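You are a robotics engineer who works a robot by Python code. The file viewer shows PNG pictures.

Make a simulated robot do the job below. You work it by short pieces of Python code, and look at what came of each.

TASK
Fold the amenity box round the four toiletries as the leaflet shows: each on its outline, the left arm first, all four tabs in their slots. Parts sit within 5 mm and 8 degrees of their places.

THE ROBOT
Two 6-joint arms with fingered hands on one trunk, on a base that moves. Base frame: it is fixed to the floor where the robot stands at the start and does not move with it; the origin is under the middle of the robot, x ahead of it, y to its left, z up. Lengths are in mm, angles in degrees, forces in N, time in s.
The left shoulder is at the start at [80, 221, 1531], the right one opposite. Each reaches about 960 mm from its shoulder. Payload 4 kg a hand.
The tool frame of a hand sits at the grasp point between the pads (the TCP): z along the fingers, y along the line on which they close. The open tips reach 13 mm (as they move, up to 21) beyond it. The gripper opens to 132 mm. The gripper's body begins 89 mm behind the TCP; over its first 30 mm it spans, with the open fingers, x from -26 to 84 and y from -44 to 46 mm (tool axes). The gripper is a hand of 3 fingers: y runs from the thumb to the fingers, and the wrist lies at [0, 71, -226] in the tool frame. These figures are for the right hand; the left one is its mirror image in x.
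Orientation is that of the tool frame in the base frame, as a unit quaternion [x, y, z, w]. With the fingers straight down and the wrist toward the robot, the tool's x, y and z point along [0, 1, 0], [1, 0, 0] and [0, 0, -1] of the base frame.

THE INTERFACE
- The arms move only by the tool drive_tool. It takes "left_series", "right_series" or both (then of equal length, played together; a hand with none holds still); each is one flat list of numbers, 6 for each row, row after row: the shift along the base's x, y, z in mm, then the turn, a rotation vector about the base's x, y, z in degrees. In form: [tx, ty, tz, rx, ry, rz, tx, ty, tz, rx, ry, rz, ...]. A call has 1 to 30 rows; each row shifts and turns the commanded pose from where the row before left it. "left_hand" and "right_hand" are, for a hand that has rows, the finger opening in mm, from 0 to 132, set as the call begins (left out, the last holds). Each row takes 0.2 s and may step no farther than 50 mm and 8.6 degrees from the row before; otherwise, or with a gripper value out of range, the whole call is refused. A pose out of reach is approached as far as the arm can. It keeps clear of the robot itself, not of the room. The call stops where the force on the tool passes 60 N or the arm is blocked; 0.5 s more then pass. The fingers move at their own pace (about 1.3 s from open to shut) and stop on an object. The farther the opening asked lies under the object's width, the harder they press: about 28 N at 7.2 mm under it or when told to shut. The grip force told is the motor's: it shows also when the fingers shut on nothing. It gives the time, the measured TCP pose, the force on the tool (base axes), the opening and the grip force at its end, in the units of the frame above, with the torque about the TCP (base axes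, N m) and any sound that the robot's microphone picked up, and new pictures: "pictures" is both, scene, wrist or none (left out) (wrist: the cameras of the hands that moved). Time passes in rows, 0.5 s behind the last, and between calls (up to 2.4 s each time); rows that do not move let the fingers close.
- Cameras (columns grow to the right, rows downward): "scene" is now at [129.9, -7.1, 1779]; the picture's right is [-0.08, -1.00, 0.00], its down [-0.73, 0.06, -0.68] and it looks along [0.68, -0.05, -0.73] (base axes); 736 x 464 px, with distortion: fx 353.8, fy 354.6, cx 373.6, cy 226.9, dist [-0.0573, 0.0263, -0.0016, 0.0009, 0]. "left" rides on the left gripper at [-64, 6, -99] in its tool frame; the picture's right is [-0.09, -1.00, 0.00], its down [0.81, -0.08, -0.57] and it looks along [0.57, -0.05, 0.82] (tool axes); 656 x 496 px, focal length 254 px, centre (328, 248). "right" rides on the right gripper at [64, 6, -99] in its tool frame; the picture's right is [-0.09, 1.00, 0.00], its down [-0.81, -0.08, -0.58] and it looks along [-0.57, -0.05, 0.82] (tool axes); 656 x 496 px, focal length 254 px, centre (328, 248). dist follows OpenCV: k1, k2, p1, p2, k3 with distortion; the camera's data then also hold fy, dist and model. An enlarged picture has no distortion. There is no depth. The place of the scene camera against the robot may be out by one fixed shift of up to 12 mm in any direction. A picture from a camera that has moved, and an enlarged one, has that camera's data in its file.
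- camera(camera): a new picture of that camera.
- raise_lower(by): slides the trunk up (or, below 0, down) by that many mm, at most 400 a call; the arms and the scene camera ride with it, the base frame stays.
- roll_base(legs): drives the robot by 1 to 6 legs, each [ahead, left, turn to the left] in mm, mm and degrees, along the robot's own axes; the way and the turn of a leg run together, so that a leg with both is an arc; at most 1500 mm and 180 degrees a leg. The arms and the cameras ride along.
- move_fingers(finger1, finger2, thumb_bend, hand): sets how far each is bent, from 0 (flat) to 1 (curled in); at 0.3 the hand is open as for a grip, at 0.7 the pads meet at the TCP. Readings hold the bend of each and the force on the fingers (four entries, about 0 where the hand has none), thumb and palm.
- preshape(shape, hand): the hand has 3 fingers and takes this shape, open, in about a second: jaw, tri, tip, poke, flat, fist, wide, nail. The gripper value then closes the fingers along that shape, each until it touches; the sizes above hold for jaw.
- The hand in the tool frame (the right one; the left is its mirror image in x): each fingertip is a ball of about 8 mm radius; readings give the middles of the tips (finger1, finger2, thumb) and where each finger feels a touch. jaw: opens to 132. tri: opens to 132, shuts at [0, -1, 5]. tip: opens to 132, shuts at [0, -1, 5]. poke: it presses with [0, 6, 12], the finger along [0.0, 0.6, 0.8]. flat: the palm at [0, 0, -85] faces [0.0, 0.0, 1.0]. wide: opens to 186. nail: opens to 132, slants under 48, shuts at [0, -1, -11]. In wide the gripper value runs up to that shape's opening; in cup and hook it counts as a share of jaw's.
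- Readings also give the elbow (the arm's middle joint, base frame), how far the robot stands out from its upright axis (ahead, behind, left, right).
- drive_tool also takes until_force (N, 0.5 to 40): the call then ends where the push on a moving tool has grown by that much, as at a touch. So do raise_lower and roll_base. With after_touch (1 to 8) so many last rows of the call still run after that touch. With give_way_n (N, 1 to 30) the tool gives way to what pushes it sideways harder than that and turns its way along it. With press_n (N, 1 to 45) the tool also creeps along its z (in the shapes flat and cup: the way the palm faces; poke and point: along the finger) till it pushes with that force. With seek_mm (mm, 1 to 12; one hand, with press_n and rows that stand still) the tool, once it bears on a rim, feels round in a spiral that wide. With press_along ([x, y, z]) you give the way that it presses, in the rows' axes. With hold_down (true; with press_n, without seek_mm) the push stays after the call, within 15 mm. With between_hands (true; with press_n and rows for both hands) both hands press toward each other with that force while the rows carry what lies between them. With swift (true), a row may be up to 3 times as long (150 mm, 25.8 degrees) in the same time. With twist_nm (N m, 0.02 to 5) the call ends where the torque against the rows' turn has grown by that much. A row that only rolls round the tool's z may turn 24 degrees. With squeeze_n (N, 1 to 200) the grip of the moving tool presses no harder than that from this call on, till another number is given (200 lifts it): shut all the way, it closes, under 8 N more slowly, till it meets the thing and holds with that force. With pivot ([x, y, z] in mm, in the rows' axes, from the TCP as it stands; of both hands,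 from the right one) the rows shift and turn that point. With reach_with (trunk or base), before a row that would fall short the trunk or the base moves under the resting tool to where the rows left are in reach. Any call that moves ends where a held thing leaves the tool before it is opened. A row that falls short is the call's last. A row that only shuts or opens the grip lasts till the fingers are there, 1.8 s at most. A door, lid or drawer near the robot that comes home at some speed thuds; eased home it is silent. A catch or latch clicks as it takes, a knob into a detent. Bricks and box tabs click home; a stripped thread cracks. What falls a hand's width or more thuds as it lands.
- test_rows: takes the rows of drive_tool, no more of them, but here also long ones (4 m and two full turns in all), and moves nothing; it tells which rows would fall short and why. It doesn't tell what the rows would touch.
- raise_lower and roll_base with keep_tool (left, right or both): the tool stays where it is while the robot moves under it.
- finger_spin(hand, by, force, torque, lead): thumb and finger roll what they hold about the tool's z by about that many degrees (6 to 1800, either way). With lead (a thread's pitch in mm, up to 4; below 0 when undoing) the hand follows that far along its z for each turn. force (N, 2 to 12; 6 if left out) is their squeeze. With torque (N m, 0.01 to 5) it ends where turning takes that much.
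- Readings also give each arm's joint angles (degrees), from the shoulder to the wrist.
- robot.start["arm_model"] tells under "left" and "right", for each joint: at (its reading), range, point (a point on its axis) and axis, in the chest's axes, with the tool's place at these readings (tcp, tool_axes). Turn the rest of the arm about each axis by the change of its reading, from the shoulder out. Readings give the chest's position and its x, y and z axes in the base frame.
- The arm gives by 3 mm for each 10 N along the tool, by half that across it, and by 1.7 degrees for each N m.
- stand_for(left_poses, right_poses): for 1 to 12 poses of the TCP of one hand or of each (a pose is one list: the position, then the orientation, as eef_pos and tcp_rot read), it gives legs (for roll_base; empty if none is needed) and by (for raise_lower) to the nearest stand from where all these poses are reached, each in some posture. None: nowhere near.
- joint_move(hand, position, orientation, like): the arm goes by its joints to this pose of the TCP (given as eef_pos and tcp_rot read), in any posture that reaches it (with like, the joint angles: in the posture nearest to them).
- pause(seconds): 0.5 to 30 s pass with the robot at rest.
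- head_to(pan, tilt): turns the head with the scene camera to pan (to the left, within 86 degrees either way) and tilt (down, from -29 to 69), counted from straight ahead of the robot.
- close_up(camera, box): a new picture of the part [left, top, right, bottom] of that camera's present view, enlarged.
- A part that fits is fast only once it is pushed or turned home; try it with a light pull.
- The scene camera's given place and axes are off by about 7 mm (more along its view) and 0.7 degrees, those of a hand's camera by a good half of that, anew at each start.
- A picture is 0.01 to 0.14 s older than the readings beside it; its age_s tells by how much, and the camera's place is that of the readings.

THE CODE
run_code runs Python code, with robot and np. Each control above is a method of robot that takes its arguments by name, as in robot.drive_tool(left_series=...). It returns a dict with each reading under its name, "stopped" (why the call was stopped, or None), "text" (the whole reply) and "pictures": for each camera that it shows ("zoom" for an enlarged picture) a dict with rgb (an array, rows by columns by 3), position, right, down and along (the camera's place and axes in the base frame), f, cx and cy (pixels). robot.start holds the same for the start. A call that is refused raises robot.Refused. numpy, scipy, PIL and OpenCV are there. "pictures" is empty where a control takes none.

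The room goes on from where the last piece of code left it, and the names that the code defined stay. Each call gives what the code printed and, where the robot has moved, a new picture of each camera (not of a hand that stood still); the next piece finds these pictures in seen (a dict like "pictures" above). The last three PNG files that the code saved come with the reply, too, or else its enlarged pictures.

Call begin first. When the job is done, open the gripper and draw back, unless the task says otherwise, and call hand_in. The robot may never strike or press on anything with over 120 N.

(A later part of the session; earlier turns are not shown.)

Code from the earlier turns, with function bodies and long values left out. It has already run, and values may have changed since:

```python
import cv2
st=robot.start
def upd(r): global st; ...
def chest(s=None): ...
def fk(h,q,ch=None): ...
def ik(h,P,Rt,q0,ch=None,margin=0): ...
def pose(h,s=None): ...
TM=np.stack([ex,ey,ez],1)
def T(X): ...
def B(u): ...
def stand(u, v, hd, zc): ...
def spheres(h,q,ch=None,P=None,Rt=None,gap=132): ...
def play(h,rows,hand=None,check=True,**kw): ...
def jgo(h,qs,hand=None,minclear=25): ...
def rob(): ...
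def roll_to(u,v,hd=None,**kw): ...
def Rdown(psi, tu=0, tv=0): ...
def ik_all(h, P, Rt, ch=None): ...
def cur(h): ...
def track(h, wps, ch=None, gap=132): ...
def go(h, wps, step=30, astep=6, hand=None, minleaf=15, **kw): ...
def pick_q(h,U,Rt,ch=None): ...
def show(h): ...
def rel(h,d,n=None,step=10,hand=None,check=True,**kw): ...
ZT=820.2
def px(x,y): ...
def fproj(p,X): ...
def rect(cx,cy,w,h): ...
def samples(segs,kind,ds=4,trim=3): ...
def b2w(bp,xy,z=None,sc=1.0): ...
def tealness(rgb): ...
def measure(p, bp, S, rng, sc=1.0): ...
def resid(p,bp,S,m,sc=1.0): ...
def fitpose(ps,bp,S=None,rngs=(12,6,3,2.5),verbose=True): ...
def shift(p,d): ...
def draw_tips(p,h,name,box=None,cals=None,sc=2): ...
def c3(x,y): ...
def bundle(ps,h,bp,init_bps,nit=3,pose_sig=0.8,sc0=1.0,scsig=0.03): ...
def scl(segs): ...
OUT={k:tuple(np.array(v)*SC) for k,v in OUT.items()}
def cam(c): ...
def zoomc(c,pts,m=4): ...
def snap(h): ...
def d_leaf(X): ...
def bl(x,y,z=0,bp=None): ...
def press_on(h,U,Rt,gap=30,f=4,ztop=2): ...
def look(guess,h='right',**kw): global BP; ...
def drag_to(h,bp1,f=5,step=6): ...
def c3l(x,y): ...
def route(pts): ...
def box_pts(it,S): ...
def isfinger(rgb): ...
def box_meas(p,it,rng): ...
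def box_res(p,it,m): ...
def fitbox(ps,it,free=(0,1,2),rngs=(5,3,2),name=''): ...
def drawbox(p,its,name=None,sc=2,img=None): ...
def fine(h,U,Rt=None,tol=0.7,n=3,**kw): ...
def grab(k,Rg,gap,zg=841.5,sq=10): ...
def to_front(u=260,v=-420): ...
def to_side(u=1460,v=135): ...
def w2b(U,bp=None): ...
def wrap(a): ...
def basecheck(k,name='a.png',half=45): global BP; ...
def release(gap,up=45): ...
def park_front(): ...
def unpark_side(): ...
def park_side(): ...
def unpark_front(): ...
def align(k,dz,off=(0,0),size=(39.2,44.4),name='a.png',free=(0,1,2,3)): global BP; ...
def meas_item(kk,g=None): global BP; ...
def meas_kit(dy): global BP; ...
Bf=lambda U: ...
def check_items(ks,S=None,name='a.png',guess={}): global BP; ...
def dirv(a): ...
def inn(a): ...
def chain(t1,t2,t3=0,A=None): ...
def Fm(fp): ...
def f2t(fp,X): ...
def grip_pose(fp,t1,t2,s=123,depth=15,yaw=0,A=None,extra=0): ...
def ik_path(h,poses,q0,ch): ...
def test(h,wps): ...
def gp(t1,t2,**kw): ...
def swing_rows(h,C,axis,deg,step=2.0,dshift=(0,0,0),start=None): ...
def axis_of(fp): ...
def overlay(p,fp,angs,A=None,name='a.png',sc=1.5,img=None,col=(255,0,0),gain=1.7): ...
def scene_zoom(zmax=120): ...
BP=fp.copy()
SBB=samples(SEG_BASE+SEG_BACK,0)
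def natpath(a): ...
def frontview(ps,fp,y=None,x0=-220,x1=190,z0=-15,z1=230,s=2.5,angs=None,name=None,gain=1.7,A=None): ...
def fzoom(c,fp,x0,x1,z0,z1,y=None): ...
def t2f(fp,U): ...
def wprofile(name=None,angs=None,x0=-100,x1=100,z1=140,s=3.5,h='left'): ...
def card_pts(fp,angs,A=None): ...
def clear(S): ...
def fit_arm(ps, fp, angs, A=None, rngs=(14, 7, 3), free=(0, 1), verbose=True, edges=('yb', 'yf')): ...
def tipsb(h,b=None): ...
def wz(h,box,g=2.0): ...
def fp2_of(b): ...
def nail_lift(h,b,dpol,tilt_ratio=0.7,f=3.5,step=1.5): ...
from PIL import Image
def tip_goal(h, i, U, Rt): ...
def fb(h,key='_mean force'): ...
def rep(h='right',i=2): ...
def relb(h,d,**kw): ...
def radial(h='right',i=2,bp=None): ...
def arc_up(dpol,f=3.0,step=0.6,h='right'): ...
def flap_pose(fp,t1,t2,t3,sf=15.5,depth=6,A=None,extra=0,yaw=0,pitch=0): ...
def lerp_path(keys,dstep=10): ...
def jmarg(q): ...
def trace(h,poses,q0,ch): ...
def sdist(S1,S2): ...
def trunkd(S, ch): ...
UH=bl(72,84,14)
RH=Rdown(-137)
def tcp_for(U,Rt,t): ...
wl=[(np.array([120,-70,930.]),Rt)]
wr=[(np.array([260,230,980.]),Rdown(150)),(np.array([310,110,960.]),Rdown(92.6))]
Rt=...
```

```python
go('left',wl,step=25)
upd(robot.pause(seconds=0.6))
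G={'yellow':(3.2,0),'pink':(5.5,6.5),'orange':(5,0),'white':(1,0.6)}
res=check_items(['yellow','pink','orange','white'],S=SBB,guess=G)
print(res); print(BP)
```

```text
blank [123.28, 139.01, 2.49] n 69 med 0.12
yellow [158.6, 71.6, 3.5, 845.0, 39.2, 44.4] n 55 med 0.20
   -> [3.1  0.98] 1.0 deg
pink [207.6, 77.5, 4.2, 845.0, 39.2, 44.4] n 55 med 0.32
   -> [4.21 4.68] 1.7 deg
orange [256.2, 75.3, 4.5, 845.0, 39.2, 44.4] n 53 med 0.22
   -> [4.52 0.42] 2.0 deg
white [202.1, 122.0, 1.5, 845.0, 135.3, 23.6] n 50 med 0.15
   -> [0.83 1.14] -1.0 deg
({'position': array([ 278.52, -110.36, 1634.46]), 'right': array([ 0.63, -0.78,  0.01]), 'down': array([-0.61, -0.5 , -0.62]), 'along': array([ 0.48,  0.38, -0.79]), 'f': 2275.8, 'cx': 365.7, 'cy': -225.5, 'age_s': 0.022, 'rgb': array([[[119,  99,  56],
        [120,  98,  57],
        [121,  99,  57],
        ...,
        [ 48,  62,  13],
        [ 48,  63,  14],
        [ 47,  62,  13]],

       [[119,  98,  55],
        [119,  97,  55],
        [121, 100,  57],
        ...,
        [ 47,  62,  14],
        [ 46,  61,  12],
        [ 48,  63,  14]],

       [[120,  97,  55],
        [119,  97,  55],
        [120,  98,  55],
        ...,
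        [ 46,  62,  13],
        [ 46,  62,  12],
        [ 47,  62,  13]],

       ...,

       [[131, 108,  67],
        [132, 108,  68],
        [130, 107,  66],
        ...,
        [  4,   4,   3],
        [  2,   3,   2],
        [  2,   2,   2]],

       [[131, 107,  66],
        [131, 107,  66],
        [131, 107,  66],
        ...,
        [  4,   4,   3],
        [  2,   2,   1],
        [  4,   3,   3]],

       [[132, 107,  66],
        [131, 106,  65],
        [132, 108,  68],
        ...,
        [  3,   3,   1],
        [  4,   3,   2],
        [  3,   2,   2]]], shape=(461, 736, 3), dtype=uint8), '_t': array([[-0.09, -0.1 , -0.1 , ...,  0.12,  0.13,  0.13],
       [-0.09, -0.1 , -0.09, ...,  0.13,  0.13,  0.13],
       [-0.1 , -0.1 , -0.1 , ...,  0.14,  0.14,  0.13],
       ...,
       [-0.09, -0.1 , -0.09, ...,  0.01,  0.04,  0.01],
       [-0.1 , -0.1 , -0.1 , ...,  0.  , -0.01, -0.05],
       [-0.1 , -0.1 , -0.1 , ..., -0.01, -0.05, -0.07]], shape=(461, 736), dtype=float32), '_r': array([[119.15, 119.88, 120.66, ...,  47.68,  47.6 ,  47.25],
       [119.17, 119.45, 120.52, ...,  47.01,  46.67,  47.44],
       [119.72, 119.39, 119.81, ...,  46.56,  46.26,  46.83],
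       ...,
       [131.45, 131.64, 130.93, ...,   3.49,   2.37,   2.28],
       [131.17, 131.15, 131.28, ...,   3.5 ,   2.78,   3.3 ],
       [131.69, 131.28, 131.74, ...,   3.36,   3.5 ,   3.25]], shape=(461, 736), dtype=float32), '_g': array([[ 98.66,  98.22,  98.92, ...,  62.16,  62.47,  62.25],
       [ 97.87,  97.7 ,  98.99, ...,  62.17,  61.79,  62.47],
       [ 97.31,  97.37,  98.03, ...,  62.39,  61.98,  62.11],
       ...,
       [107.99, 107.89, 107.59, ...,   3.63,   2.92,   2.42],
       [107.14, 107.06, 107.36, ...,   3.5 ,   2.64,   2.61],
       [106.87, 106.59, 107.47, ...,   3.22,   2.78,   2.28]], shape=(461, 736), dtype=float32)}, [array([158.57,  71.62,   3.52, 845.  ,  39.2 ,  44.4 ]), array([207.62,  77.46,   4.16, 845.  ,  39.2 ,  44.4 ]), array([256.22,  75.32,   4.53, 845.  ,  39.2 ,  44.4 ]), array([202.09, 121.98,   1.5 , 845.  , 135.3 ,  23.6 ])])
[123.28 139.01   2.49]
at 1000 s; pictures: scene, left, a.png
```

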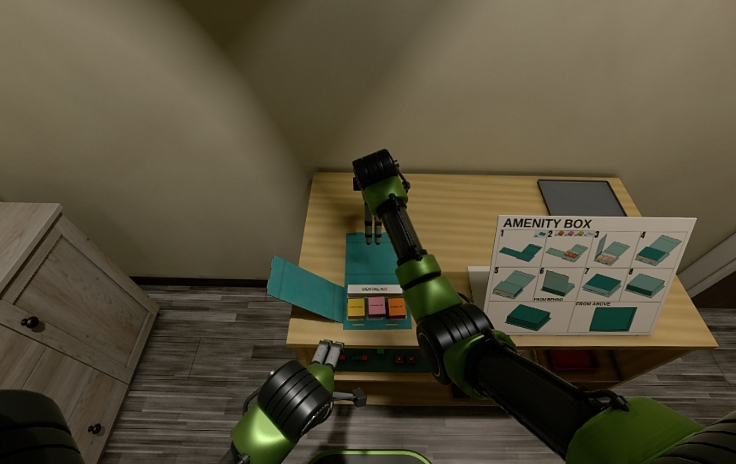

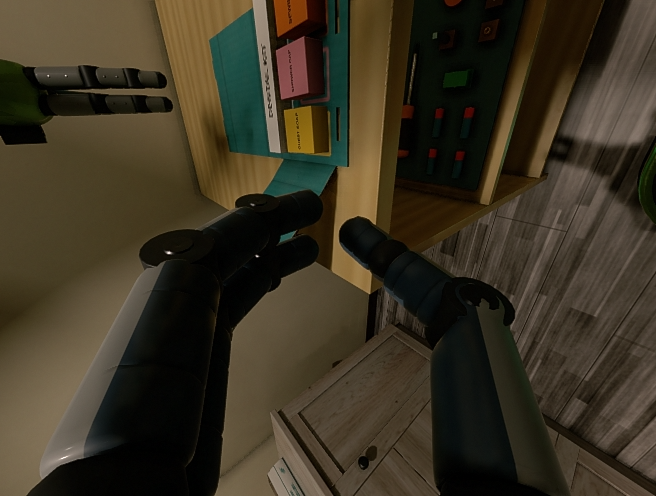

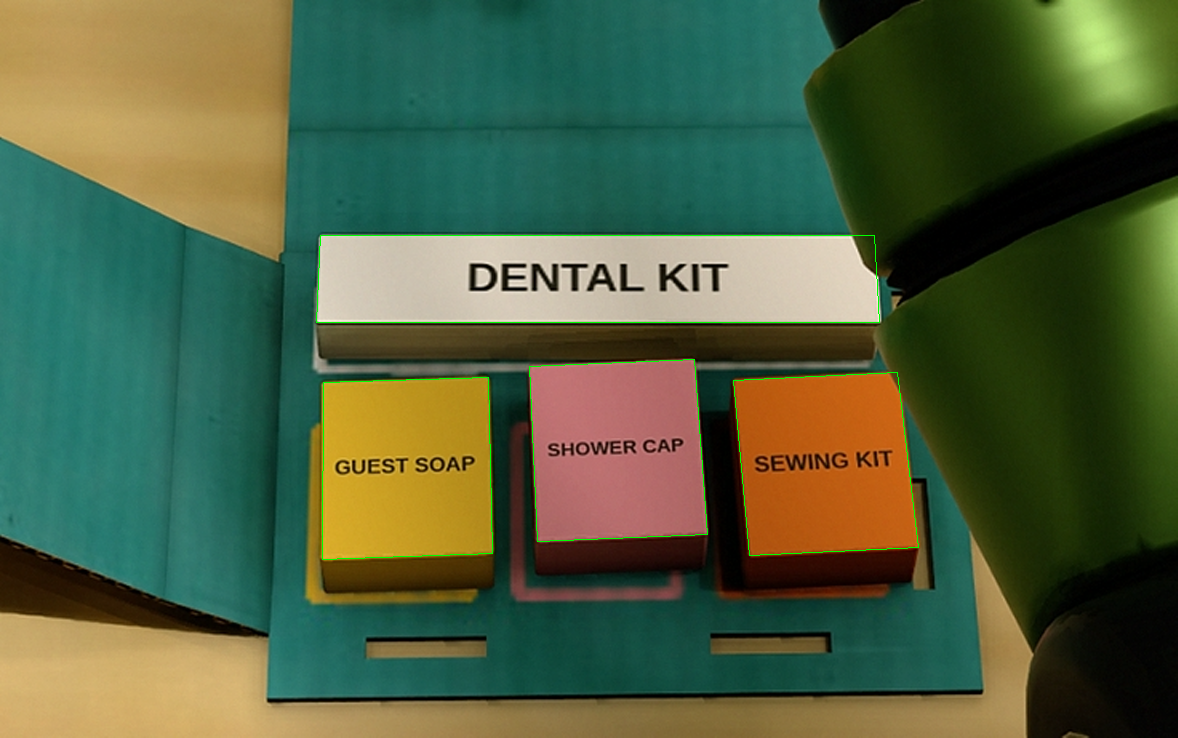

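```python
zp=res[0]
def rectb(p,x0,x1,y0,y1,z=2.0,s=7,gain=1.6,bp=None,grid=True):
    bp=BP if bp is None else bp
    xs=x0+(np.arange(int((x1-x0)*s))+0.5)/s; ys=y1-(np.arange(int((y1-y0)*s))+0.5)/s
    X,Y=np.meshgrid(xs,ys)
    c,sn=np.cos(np.radians(bp[2])),np.sin(np.radians(bp[2]))
    U=np.stack([bp[0]+c*X-sn*Y,bp[1]+sn*X+c*Y,np.full_like(X,ZT+z)],-1).reshape(-1,3)
    O=B(np.zeros(3)); P=U@TM.T+O
    uv=fproj(p,P).reshape(X.shape+(2,)).astype(np.float32)
    im=cv2.remap(p['rgb'],uv[...,0],uv[...,1],cv2.INTER_CUBIC)
    im=np.clip(im*gain,0,255).astype(np.uint8)
    if grid:
        for x in range(int(np.ceil(x0/10))*10,int(x1)+1,10):
            cv2.line(im,(int((x-x0)*s),im.shape[0]-8),(int((x-x0)*s),im.shape[0]),(255,255,0),1); cv2.putText(im,str(x),(int((x-x0)*s)-8,im.shape[0]-12),0,0.35,(255,255,0),1)
        for y in range(int(np.ceil(y0/10))*10,int(y1)+1,10):
            cv2.line(im,(0,int((y1-y)*s)),(8,int((y1-y)*s)),(255,255,0),1); cv2.putText(im,str(y),(10,int((y1-y)*s)+4),0,0.35,(255,255,0),1)
    return im
print(B(np.array([100,50,820.])), np.array([100,50,820.])@TM.T+B(np.zeros(3)))
im=rectb(zp,-12,172,-122,12,s=7)
for k,(cx,cy,w,h) in OUT.items():
    cv2.rectangle(im,(int((cx-w/2+12)*7),int((12-cy-h/2)*7)),(int((cx+w/2+12)*7),int((12-cy+h/2)*7)),(0,255,0),1)
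cv2.rectangle(im,(12*7,12*7),(int((165.1+12)*7),int((12+115.6)*7)),(255,0,0),1)
Image.fromarray(im).save('/tmp/a.png')
```

```text
[492.54 185.1  820.  ] [492.54 185.1  820.  ]
at 1000 s; pictures: a.png
```

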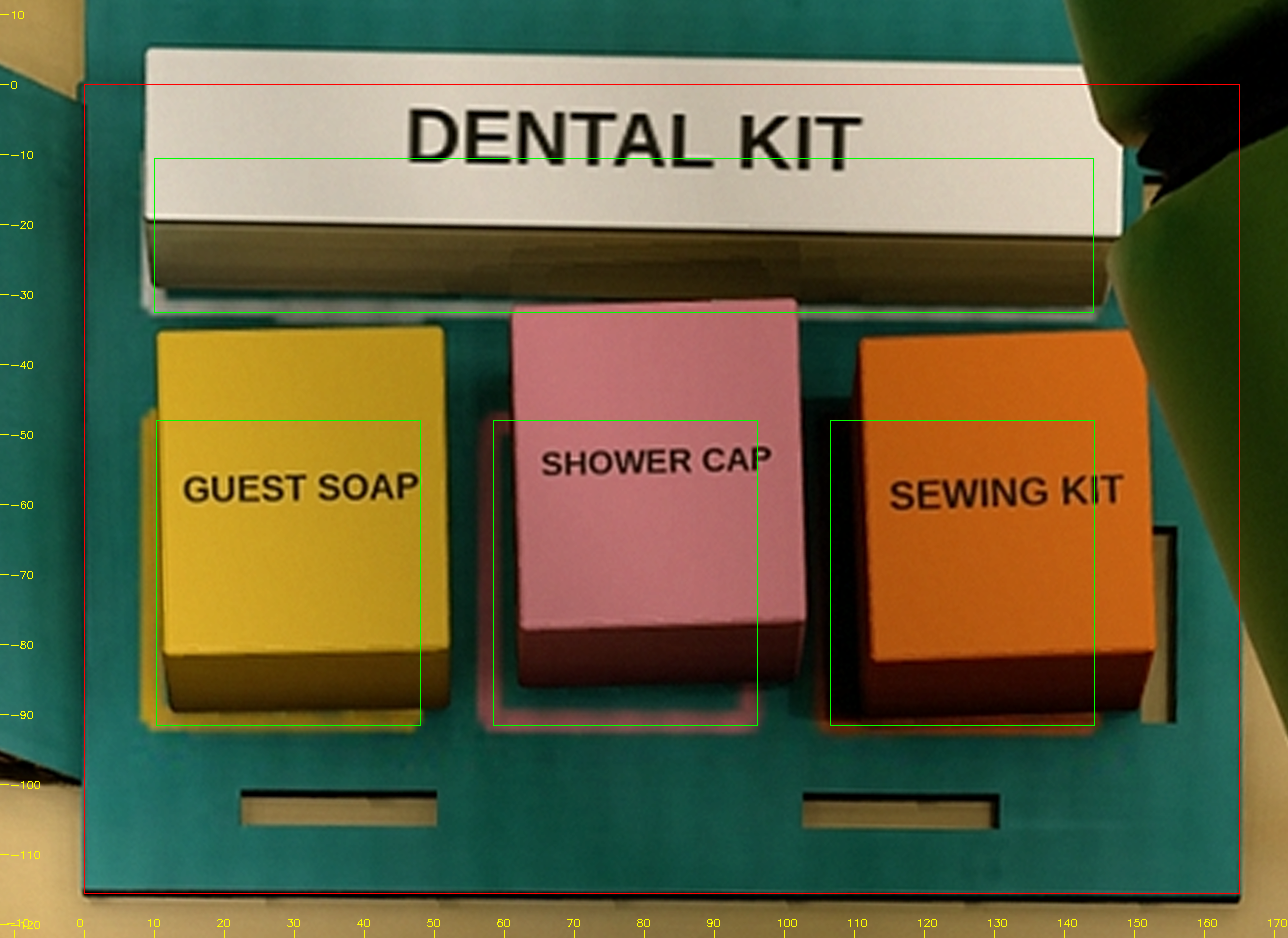

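```python
fp=BP.copy()
def pad_on(xy,psi=168,ztop=24,f=2.0,h='right'):
    Rt=Rdown(psi)
    U0,_=cur(h)
    Uh=tcp_for(bl(xy[0],xy[1],ztop+9+25),Rt,(0,74,5))+np.array([1.5,1.5,0])
    go(h,[(np.r_[U0[:2],max(U0[2],Uh[2])],_),(Uh,Rt)],step=20,hand=132)
    go(h,[(Uh-np.array([0,0,19]),Rt)],step=6)
    rel(h,(0,0,-12),step=1.0,until_force=1.5,check=False)
    play(h,[np.zeros(6)]*4,press_n=f,check=False); upd(robot.pause(seconds=0.5))
    print('tips',np.round(tipsb(h),1).tolist(),'F',fb(h),st[h+'_finger forces'])
def pad_drag(d,dyaw=0,f=2.0,h='right',step=0.6):
    M=TM@Fm(BP); n=int(np.ceil(np.linalg.norm(d)/step))
    piv=(pose(h)[1]@np.array([0,74,14.])).tolist()
    t0=tipsb(h)[:2].mean(0)
    play(h,[np.r_[M@np.r_[d,0]/n,0,0,dyaw/n]]*n,press_n=f,check=False,pivot=piv); upd(robot.pause(seconds=0.6))
    print('moved',np.round(tipsb(h)[:2].mean(0)-t0,1),'F',fb(h),st[h+'_finger forces'])
def pad_off(h='right',up=30):
    rel(h,(0,0,4),step=1.5,check=False); rel(h,(0,0,up-4),step=8)
pad_on((76.2+5.2,-69.4+5.7))
a=cam('right')['rgb']
pad_drag(np.array([-5.2,-5.7]),-1.5)
b=cam('right')['rgb']
Image.fromarray(np.clip(np.hstack([a,b])*1.7,0,255).astype(np.uint8)).save('/tmp/a.png')
```

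```text
STOP stopped in row 10 (right hand): the force on the tool changed by as much as was asked; the commanded pose now lies on the row's line, as far along as the tool got
tips [[93.9, -65.2, 29.6], [71.2, -58.8, 29.6], [119.6, 82.2, 29.6]] F [-0.56  0.52  1.91] [1.3, 0.8, 0.1, 0.1, 0.0, 0.0]
moved [-3.8 -6.4 -0.6] F [0.11 0.15 0.86] [0.4, 0.7, 0.0, 0.0, 0.0, 0.1]
at 1011 s; pictures: scene, right, a.png
```

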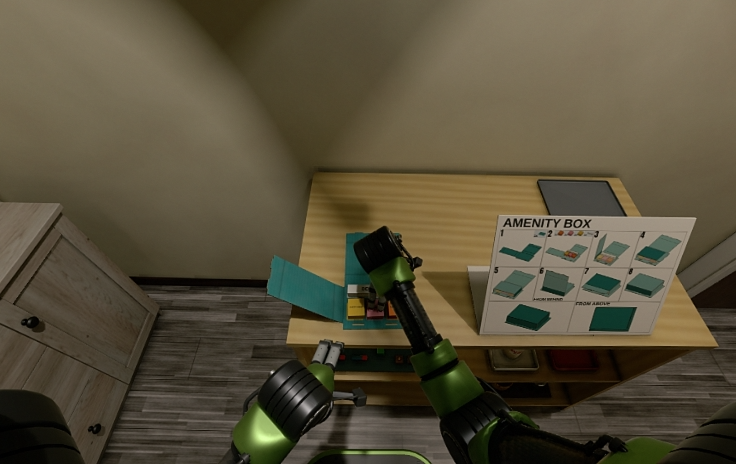

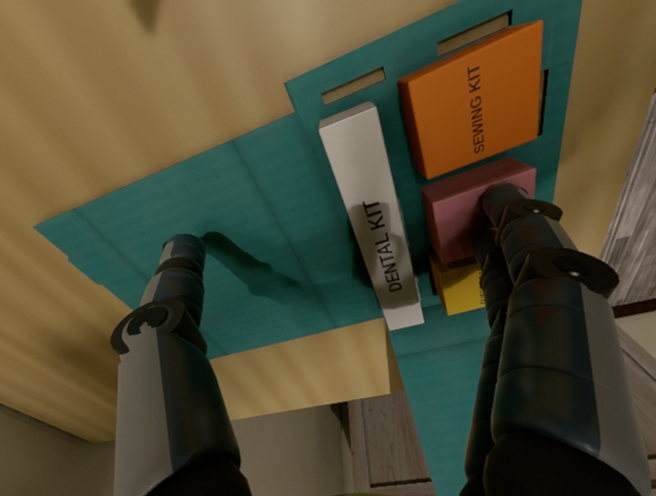

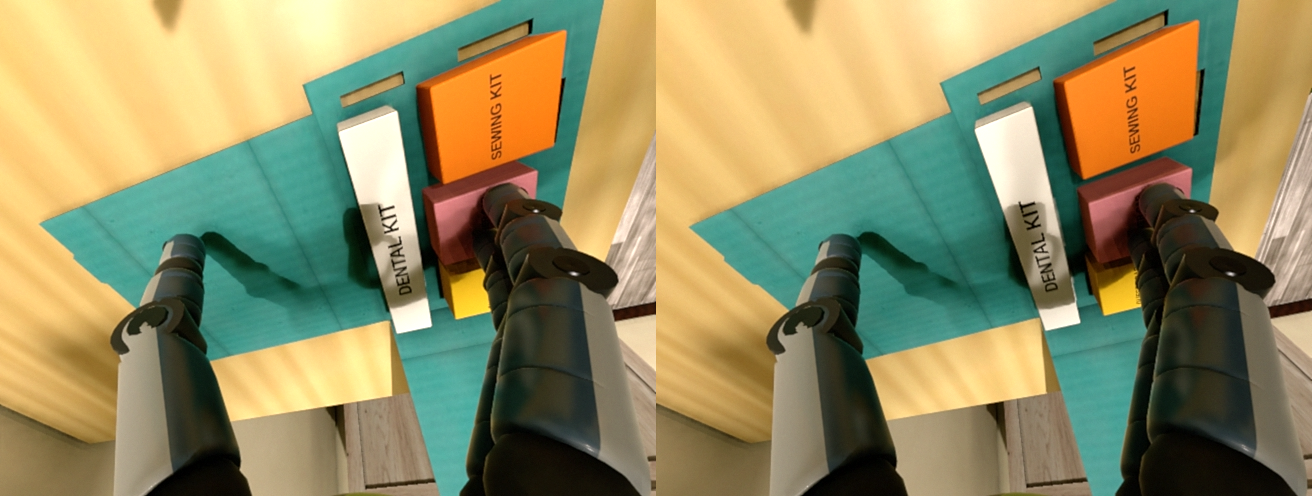

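```python
pad_off()
pad_on((124.3+5.5,-69.4+1.5),ztop=22); pad_drag(np.array([-5.8,-1.5]),-2.0); pad_off()
pad_on((28.1+4.2,-69.4+2.1),ztop=22); pad_drag(np.array([-4.4,-2.0]),-1.0); pad_off()
VIEW=[(np.array([200,200,930.]),Rdown(172)),(np.array([191,300,935.]),Rdown(182))]
go('right',VIEW,step=25); upd(robot.pause(seconds=0.6))
def items_now(g=None):
    res=check_items(['yellow','pink','orange','white'],S=SBB,guess=g or {k:(-1,-1) for k in OUT})
    im=rectb(res[0],-12,172,-122,12,s=6)
    Image.fromarray(im).save('/tmp/a.png')
    return res
res=items_now({'yellow':(-1,-1),'pink':(-1,-1),'orange':(-1,-1),'white':(0.8,1.1)})
```

```text
STOP stopped in row 7 (right hand): the force on the tool changed by as much as was asked; the commanded pose now lies on the row's line, as far along as the tool got
tips [[143.0, -70.3, 30.6], [120.7, -62.9, 31.0], [169.5, 77.9, 30.6]] F [0.01 0.48 1.14] [0.3, 0.9, 0.0, 0.0, 0.0, 0.0]
moved [-5.  -0.7 -1.4] F [1.26 0.65 2.08] [1.5, 0.7, 0.1, 0.0, 0.0, 0.0]
STOP stopped in row 11 (right hand): the force on the tool changed by as much as was asked; the commanded pose now lies on the row's line, as far along as the tool got
tips [[48.3, -67.6, 29.9], [25.4, -61.1, 29.8], [73.2, 80.6, 29.9]] F [-0.34 -0.13  2.46] [0.9, 1.4, 0.0, 0.0, 0.1, 0.0]
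moved [-4.1 -1.4  1.1] F [0.41 0.28 1.58] [0.8, 0.9, 0.0, 0.0, 0.0, 0.0]
blank [123.08, 139.15, 2.52] n 75 med 0.13
yellow [156.6, 71.3, 3.7, 845.0, 39.2, 44.4] n 55 med 0.21
   -> [1.29 0.53] 1.2 deg
pink [203.6, 71.5, 3.8, 845.0, 39.2, 44.4] n 55 med 0.23
   -> [ 0.09 -1.31] 1.3 deg
orange [252.7, 73.7, 4.2, 845.0, 39.2, 44.4] n 55 med 0.23
   -> [ 1.09 -1.26] 1.7 deg
white [201.8, 122.0, 1.5, 845.0, 135.3, 23.6] n 55 med 0.01
   -> [0.74 1.01] -1.1 deg
at 1041 s; pictures: scene, right, a.png, a.png
```

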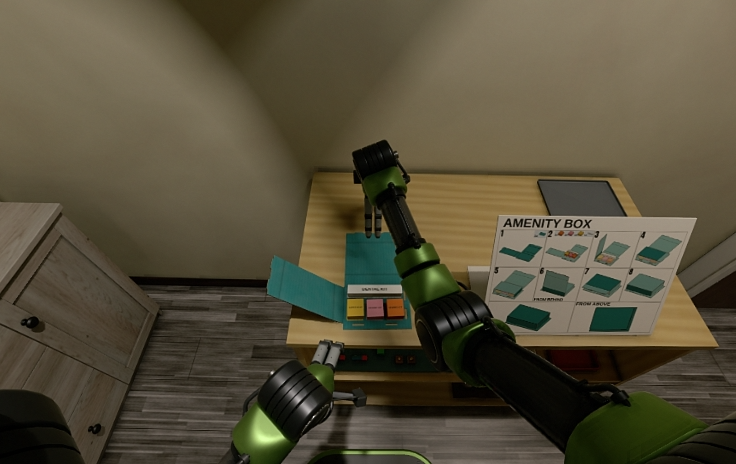

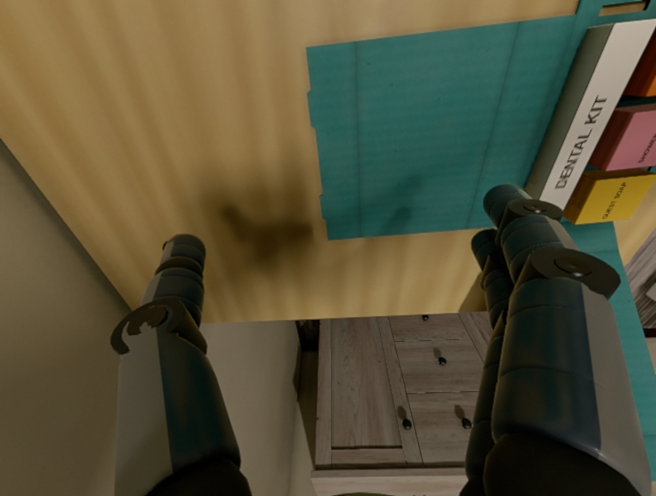

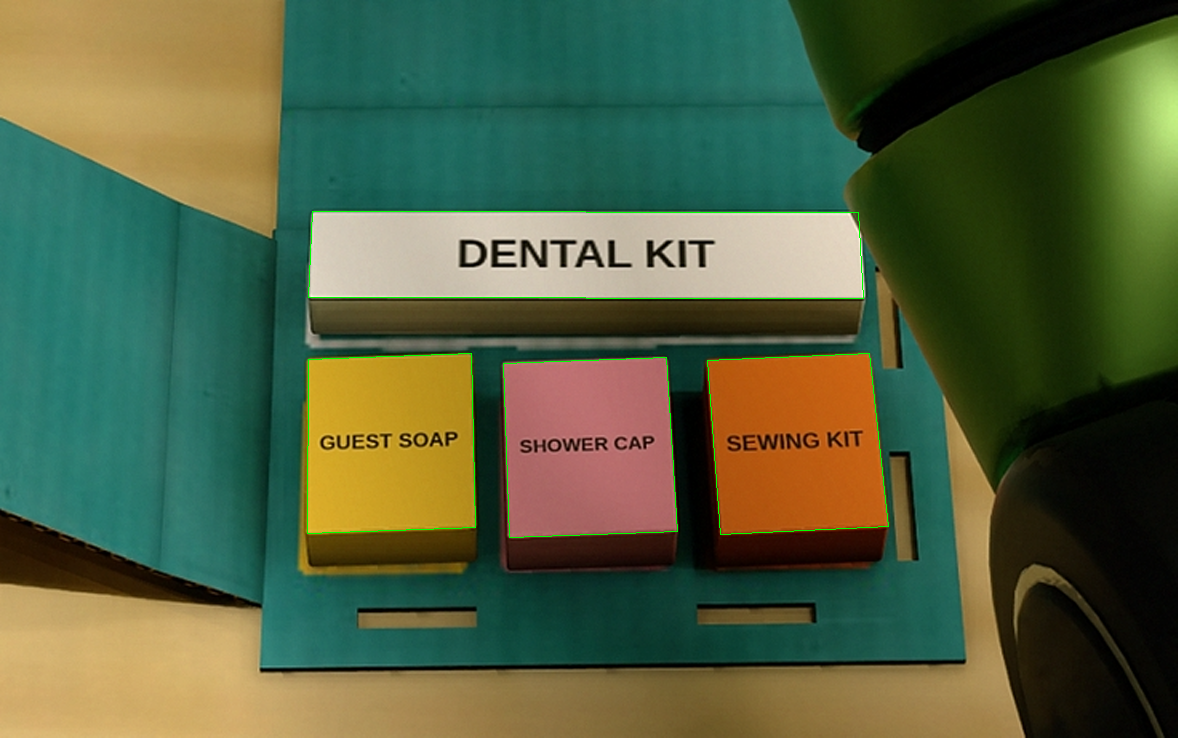

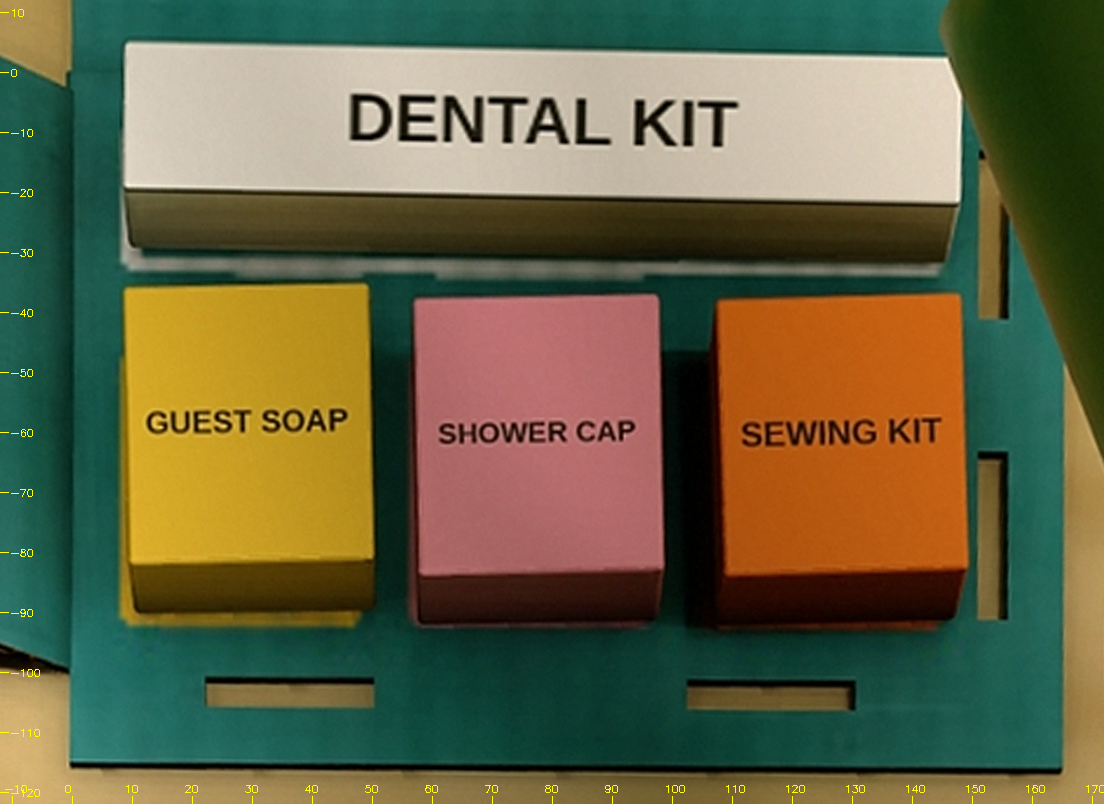

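```python
fp=BP.copy()
pad_on((76.3+1.8,-21.4+2.1),psi=172,ztop=22); pad_drag(np.array([-1.8,-2.1])*1.65,1.0); pad_off()
pad_on((124.3+2.1,-69.4),ztop=22); pad_drag(np.array([-4.0,0.0]),-2.0); pad_off()
pad_on((28.1+2.3,-69.4+1.6),ztop=22); pad_drag(np.array([-2.3,-1.6])*1.7,-1.5); pad_off()
go('right',VIEW,step=25); upd(robot.pause(seconds=0.6))
res=items_now()
```

```text
STOP stopped in row 10 (right hand): the force on the tool changed by as much as was asked; the commanded pose now lies on the row's line, as far along as the tool got
tips [[91.8, -22.2, 30.8], [67.7, -18.1, 30.3], [106.9, 126.2, 31.3]] F [-0.54  0.69  1.75] [0.7, 0.5, 0.0, 0.0, 0.0, 0.0]
moved [-2.9 -4.5 -0.6] F [0.4  0.71 1.79] [1.1, 0.9, 0.1, 0.1, 0.1, 0.0]
STOP stopped in row 10 (right hand): the force on the tool changed by as much as was asked; the commanded pose now lies on the row's line, as far along as the tool got
tips [[141.2, -71.2, 29.8], [117.3, -65.8, 29.3], [166.2, 75.5, 28.3]] F [0.07 0.89 2.8 ] [1.2, 1.5, 0.1, 0.1, 0.0, 0.1]
moved [-4.1 -0.1  1. ] F [0.58 0.15 1.84] [1.7, 0.5, 0.0, 0.0, 0.0, 0.1]
STOP stopped in row 9 (right hand): the force on the tool changed by as much as was asked; the commanded pose now lies on the row's line, as far along as the tool got
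tips [[44.9, -70.1, 28.7], [21.0, -63.8, 29.7], [68.4, 77.6, 29.5]] F [-0.02  0.29  1.25] [0.5, 0.2, 0.0, 0.0, 0.1, 0.0]
moved [-4.1 -2.   0.6] F [0.53 0.9  2.35] [1.0, 1.0, 0.0, 0.0, 0.0, 0.0]
blank [123.0, 138.98, 2.51] n 72 med 0.12
yellow [153.7, 69.7, 3.4, 845.0, 39.2, 44.4] n 55 med 0.25
   -> [-1.6  -0.69] 0.9 deg
pink [203.6, 71.3, 3.9, 845.0, 39.2, 44.4] n 55 med 0.27
   -> [ 0.16 -1.3 ] 1.4 deg
orange [249.6, 73.5, 3.7, 845.0, 39.2, 44.4] n 55 med 0.21
   -> [-1.95 -1.14] 1.2 deg
white [200.1, 118.9, 1.7, 845.0, 135.3, 23.6] n 51 med 0.04
   -> [-0.99 -1.83] -0.8 deg
at 1080 s; pictures: scene, right, a.png, a.png
```

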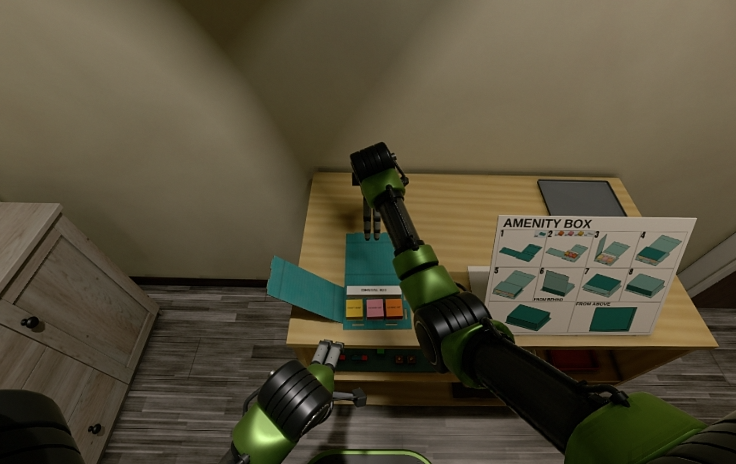

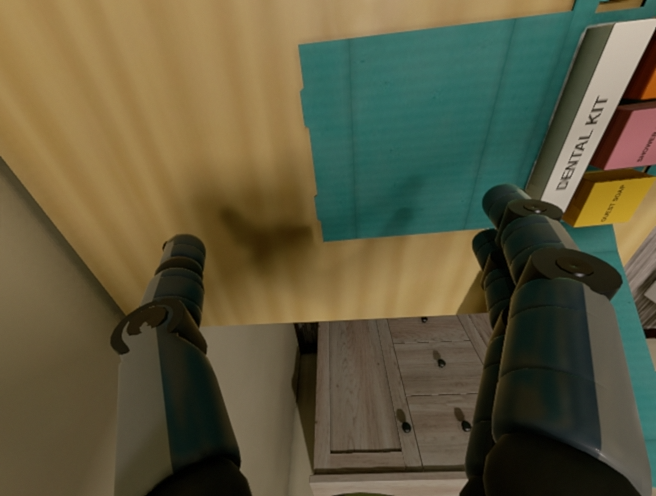

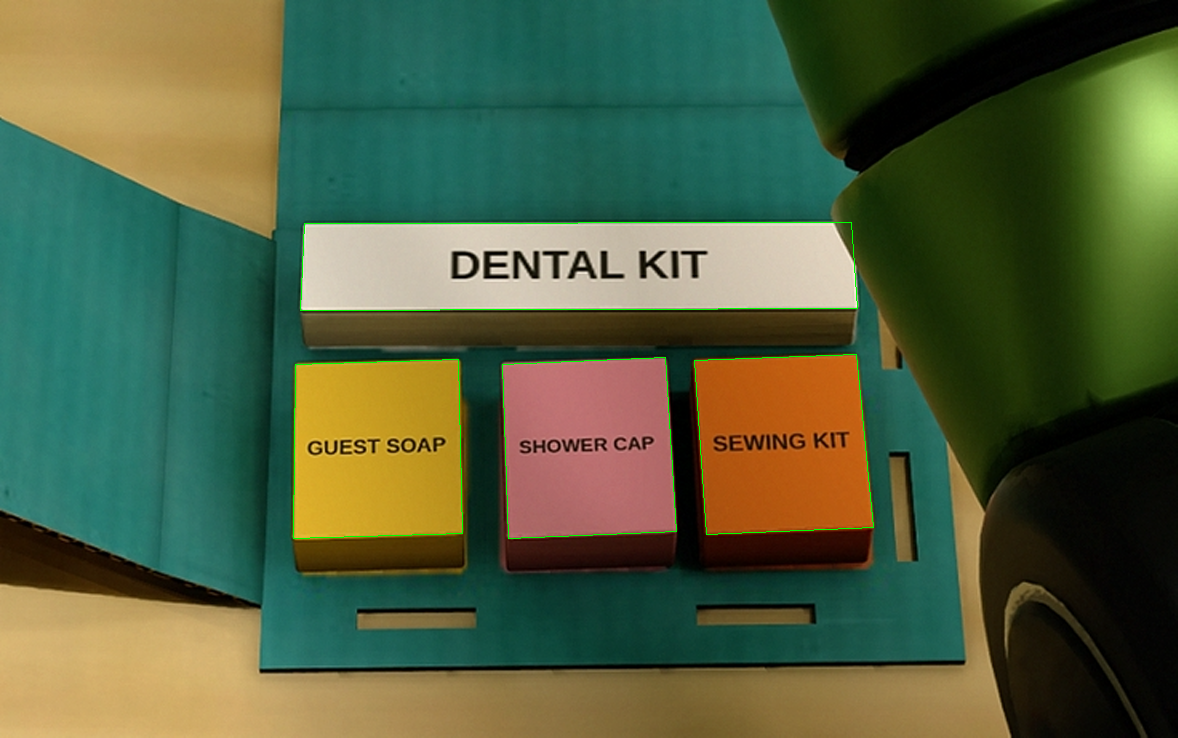

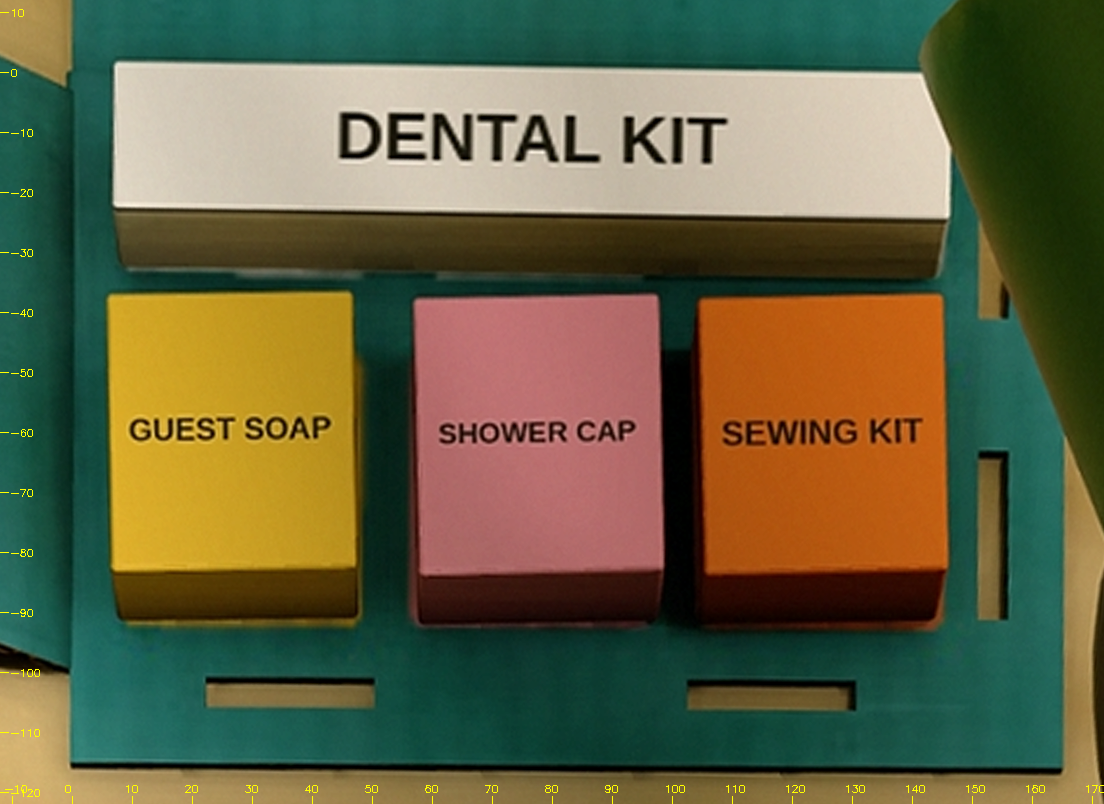

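```python
fp=BP.copy(); CARD=card_pts(fp,(42,5,0))
rel('right',(20,0,70),step=25)
roll_to(223,-522,0); print(rob(), st['chest position'])
upd(robot.raise_lower(by=1355-st['chest position'][2])); print(st['chest position'])
show('right'); show('left')
UH=bl(72,84,14); RH=Rdown(-137)
qa=pick_q('right',UH+np.array([10,-10,90]),RH); print(qa)
q0=np.array(st['right_joint angles'])
for t in np.linspace(0,1,13):
    q=q0+(qa-q0)*t; S=spheres('right',q); print(np.round(t,2),np.round(T(fk('right',q)[0])),clear(S))
```

```text
roll None [ 224.1 -519.7   -0.1]
(np.float64(224.11794250842237), np.float64(-519.7360848024615), np.float64(-0.10000000000000142)) [117.0, -253.5, 1385.5]
[117.1, -254.4, 1356.1]
right U [243.82 184.37 974.5 ] z [0.002, 0.001, -1.0] y [0.02, -1.0, -0.001] F [-0.06 -0.08 -0.5 ] gap 131.9 grip 0.1 stop None q [-20.0, 38.0, 0.0, 78.0, -12.0, -78.0, -163.0]
left U [ 146.89 -183.43  902.8 ] z [0.151, 0.741, -0.654] y [0.115, 0.644, 0.756] F [-0.14 -0.02 -0.1 ] gap 8.7 grip 0.1 stop None q [-43.0, -30.0, 0.0, 142.0, -4.0, -104.0, 31.0]
[-17.75  45.15   0.    56.17  17.75 -65.32 152.42]
0.0 [244. 181. 978.] {'leaf': 107, 'wall': 306, 'table': 165, 'card': 196}
0.08 [195. 189. 980.] {'leaf': 131, 'wall': 303, 'table': 161, 'card': 154}
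0.17 [154. 208. 995.] {'leaf': 166, 'wall': 297, 'table': 159, 'card': 135}
0.25 [ 129.  238. 1017.] {'leaf': 168, 'wall': 290, 'table': 158, 'card': 146}
0.33 [ 124.  271. 1040.] {'leaf': 166, 'wall': 283, 'table': 158, 'card': 177}
0.42 [ 137.  304. 1055.] {'leaf': 163, 'wall': 276, 'table': 157, 'card': 173}
0.5 [ 165.  328. 1058.] {'leaf': 160, 'wall': 243, 'table': 153, 'card': 187}
0.58 [ 198.  339. 1047.] {'leaf': 157, 'wall': 227, 'table': 148, 'card': 194}
0.67 [ 229.  335. 1023.] {'leaf': 154, 'wall': 232, 'table': 140, 'card': 189}
0.75 [248. 316. 992.] {'leaf': 152, 'wall': 258, 'table': 131, 'card': 183}
0.83 [250. 285. 960.] {'leaf': 129, 'wall': 269, 'table': 123, 'card': 178}
0.92 [234. 249. 935.] {'leaf': 133, 'wall': 277, 'table': 116, 'card': 167}
1.0 [201. 216. 924.] {'leaf': 144, 'wall': 290, 'table': 112, 'card': 155}
at 1084 s; pictures: scene, right, left
```

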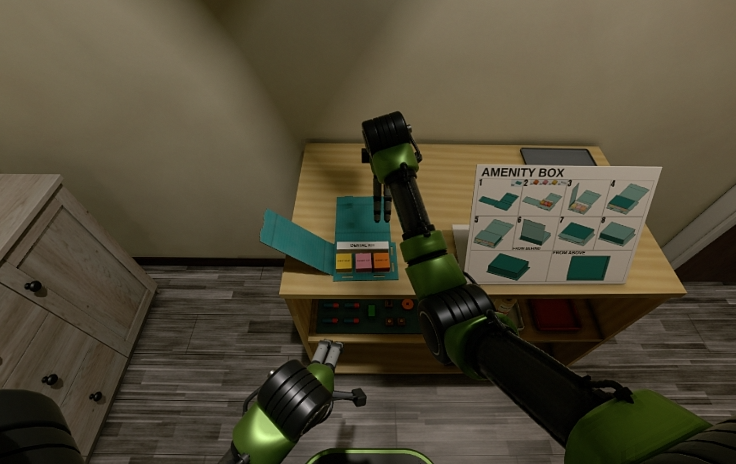

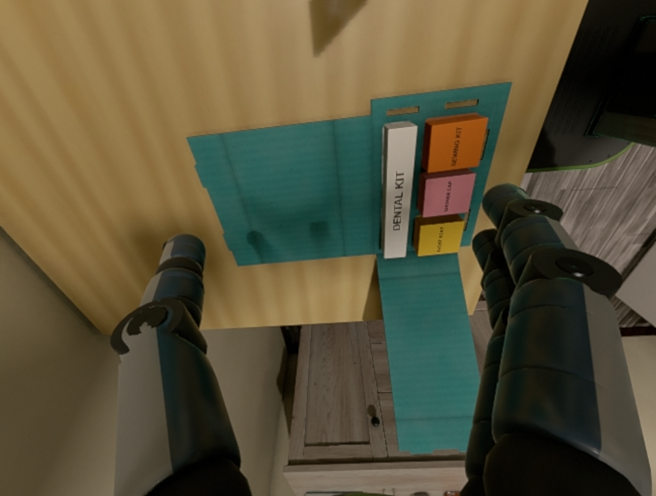

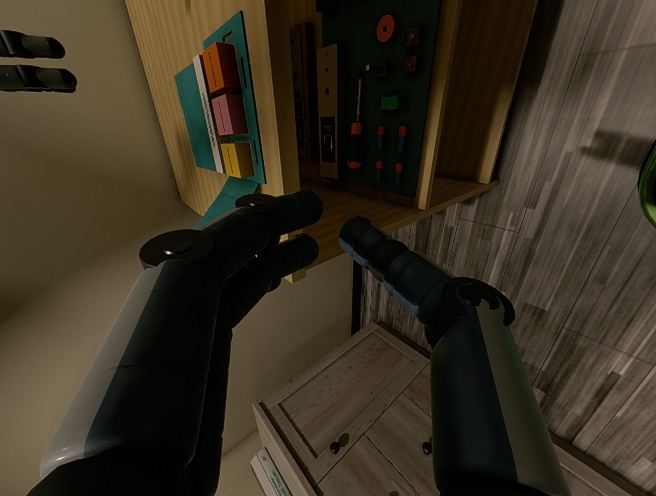

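```python
upd(robot.pause(seconds=0.6))
zs=scene_zoom(zmax=170)
BP=fitpose([zs],BP,S=SBB,rngs=(12,6,3,2.5)); fp=BP.copy()
angs=fit_arm([zs,cam('right')],fp,(42,5,0),free=(0,1)); print(angs)
overlay(zs,fp,angs)
jgo('right',[qa]); show('right')
```

```text
blank [121.84, 139.68, 2.54] n 142 med 0.22
arm [42.5  4.6  0. ] sum 47.1 n 92 med 0.23
[42.52  4.63  0.  ]
right U [201.56 220.46 922.7 ] z [0.003, 0.0, -1.0] y [0.679, -0.734, 0.002] F [-0.08  0.06 -0.6 ] gap 131.9 grip 0.1 stop None q [-18.0, 45.0, 0.0, 56.0, 17.0, -65.0, 153.0]
at 1095 s; pictures: scene, right, a.png
```

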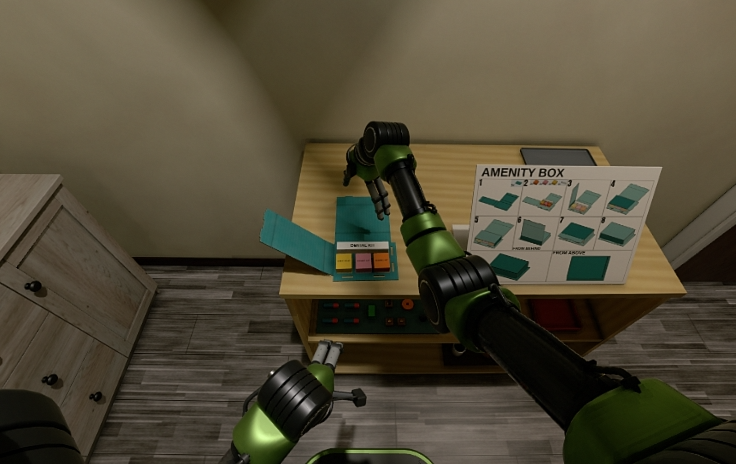

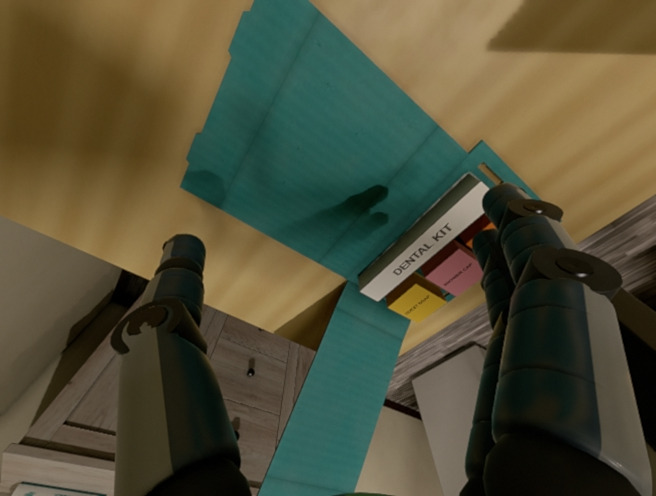

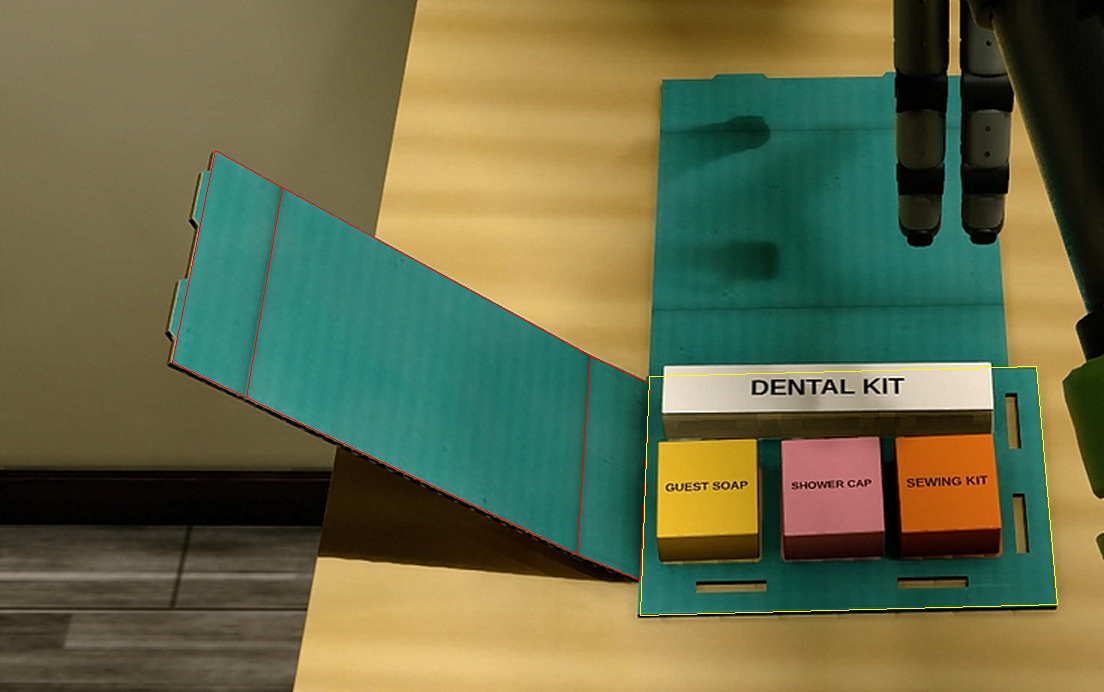

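```python
CARD=card_pts(fp,angs)
UH=bl(72,82,14)
go('right',[(UH+np.array([0,0,14]),RH)],step=15)
rel('right',(0,0,-22),step=1.5,until_force=2.0,check=False)
play('right',[np.zeros(6)]*10,press_n=8,hold_down=True,check=False); upd(robot.pause(seconds=0.5))
print(tipsb('right'),st['right_finger forces'],fb('right'))
Up,Rp=flap_pose(fp,*angs,sf=14.5,depth=-60)
sols=ik_all('left',B(Up),Rp); print(sols)
qg=min(sols,key=lambda q:abs(q[4]-130))
q0=np.array(st['left_joint angles'])
for t in np.linspace(0,1,9):
    q=q0+(qg-q0)*t; S=spheres('left',q,gap=40); print(np.round(t,2),np.round(T(fk('left',q)[0])),clear(S),round(trunkd(S,chest())))
```

```text
STOP stopped in row 10 (right hand): the force on the tool changed by as much as was asked; the commanded pose now lies on the row's line, as far along as the tool got
[[129.83  33.43   9.29]
 [110.59  18.54   9.42]
 [ 23.89 138.95   9.89]] [2.8, 2.1, 0.0, 0.1, 2.7, 0.1] [0.05 0.05 7.62]
[array([ 15.4 , -27.24,   0.  , 108.72, 129.92, -55.01,   2.83])]
0.0 [ 148. -189.  903.] {'leaf': 363, 'wall': 747, 'table': 197, 'card': 227} 214
0.12 [ 185. -197.  877.] {'leaf': 335, 'wall': 749, 'table': 184, 'card': 231} 224
0.25 [ 218. -197.  873.] {'leaf': 314, 'wall': 745, 'table': 176, 'card': 231} 230
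0.38 [ 239. -183.  886.] {'leaf': 299, 'wall': 731, 'table': 165, 'card': 224} 233
0.5 [ 241. -154.  912.] {'leaf': 290, 'wall': 706, 'table': 153, 'card': 205} 233
0.62 [ 216. -114.  941.] {'leaf': 287, 'wall': 674, 'table': 142, 'card': 173} 228
0.75 [163. -73. 964.] {'leaf': 306, 'wall': 643, 'table': 134, 'card': 129} 220
0.88 [ 85. -40. 974.] {'leaf': 355, 'wall': 621, 'table': 125, 'card': 83} 208
1.0 [ -8. -26. 965.] {'leaf': 431, 'wall': 613, 'table': 111, 'card': 75} 193
at 1102 s; pictures: scene, right
```

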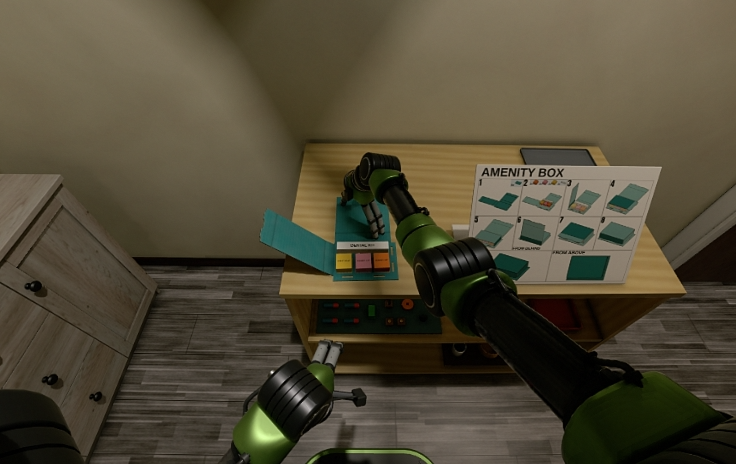

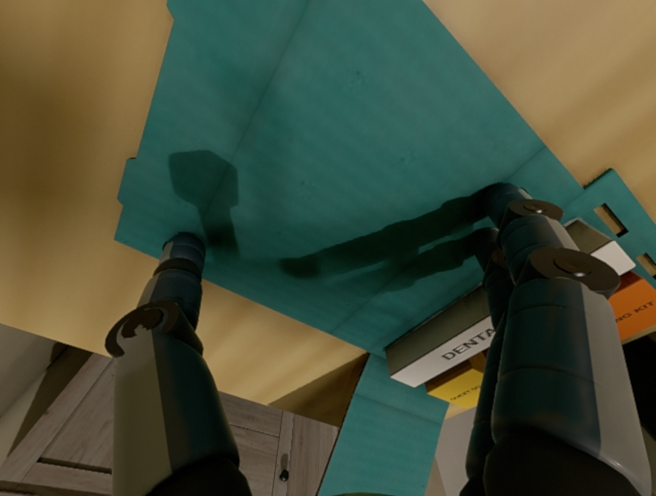

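```python
Up,Rp=flap_pose(fp,*angs,sf=14.5,depth=-40)
qg,e=ik('left',B(Up),Rp,qg); print(qg,e)
jgo('left',[qg],hand=40,minclear=20); show('left')
KEY1=[tuple(angs),(50,30,25),(50,45,112),(60,92,100)]
wps=[flap_pose(fp,*k,sf=14.5,depth=9) for k in lerp_path(KEY1,10)]
print(len(wps),test('left',wps))
```

```text
[ 14.22 -24.34   0.   106.93 130.01 -53.4    2.96] 4.2125461416298844e-13
left U [ -8.79  -2.58 961.9 ] z [-0.04, 0.999, 0.0] y [-0.732, -0.029, -0.68] F [ 0.15 -0.62  0.2 ] gap 39.9 grip 0.0 stop None q [14.0, -24.0, 0.0, 107.0, 130.0, -54.0, 3.0]
25 (25, 'every row is in reach')
at 1107 s; pictures: scene, left
```

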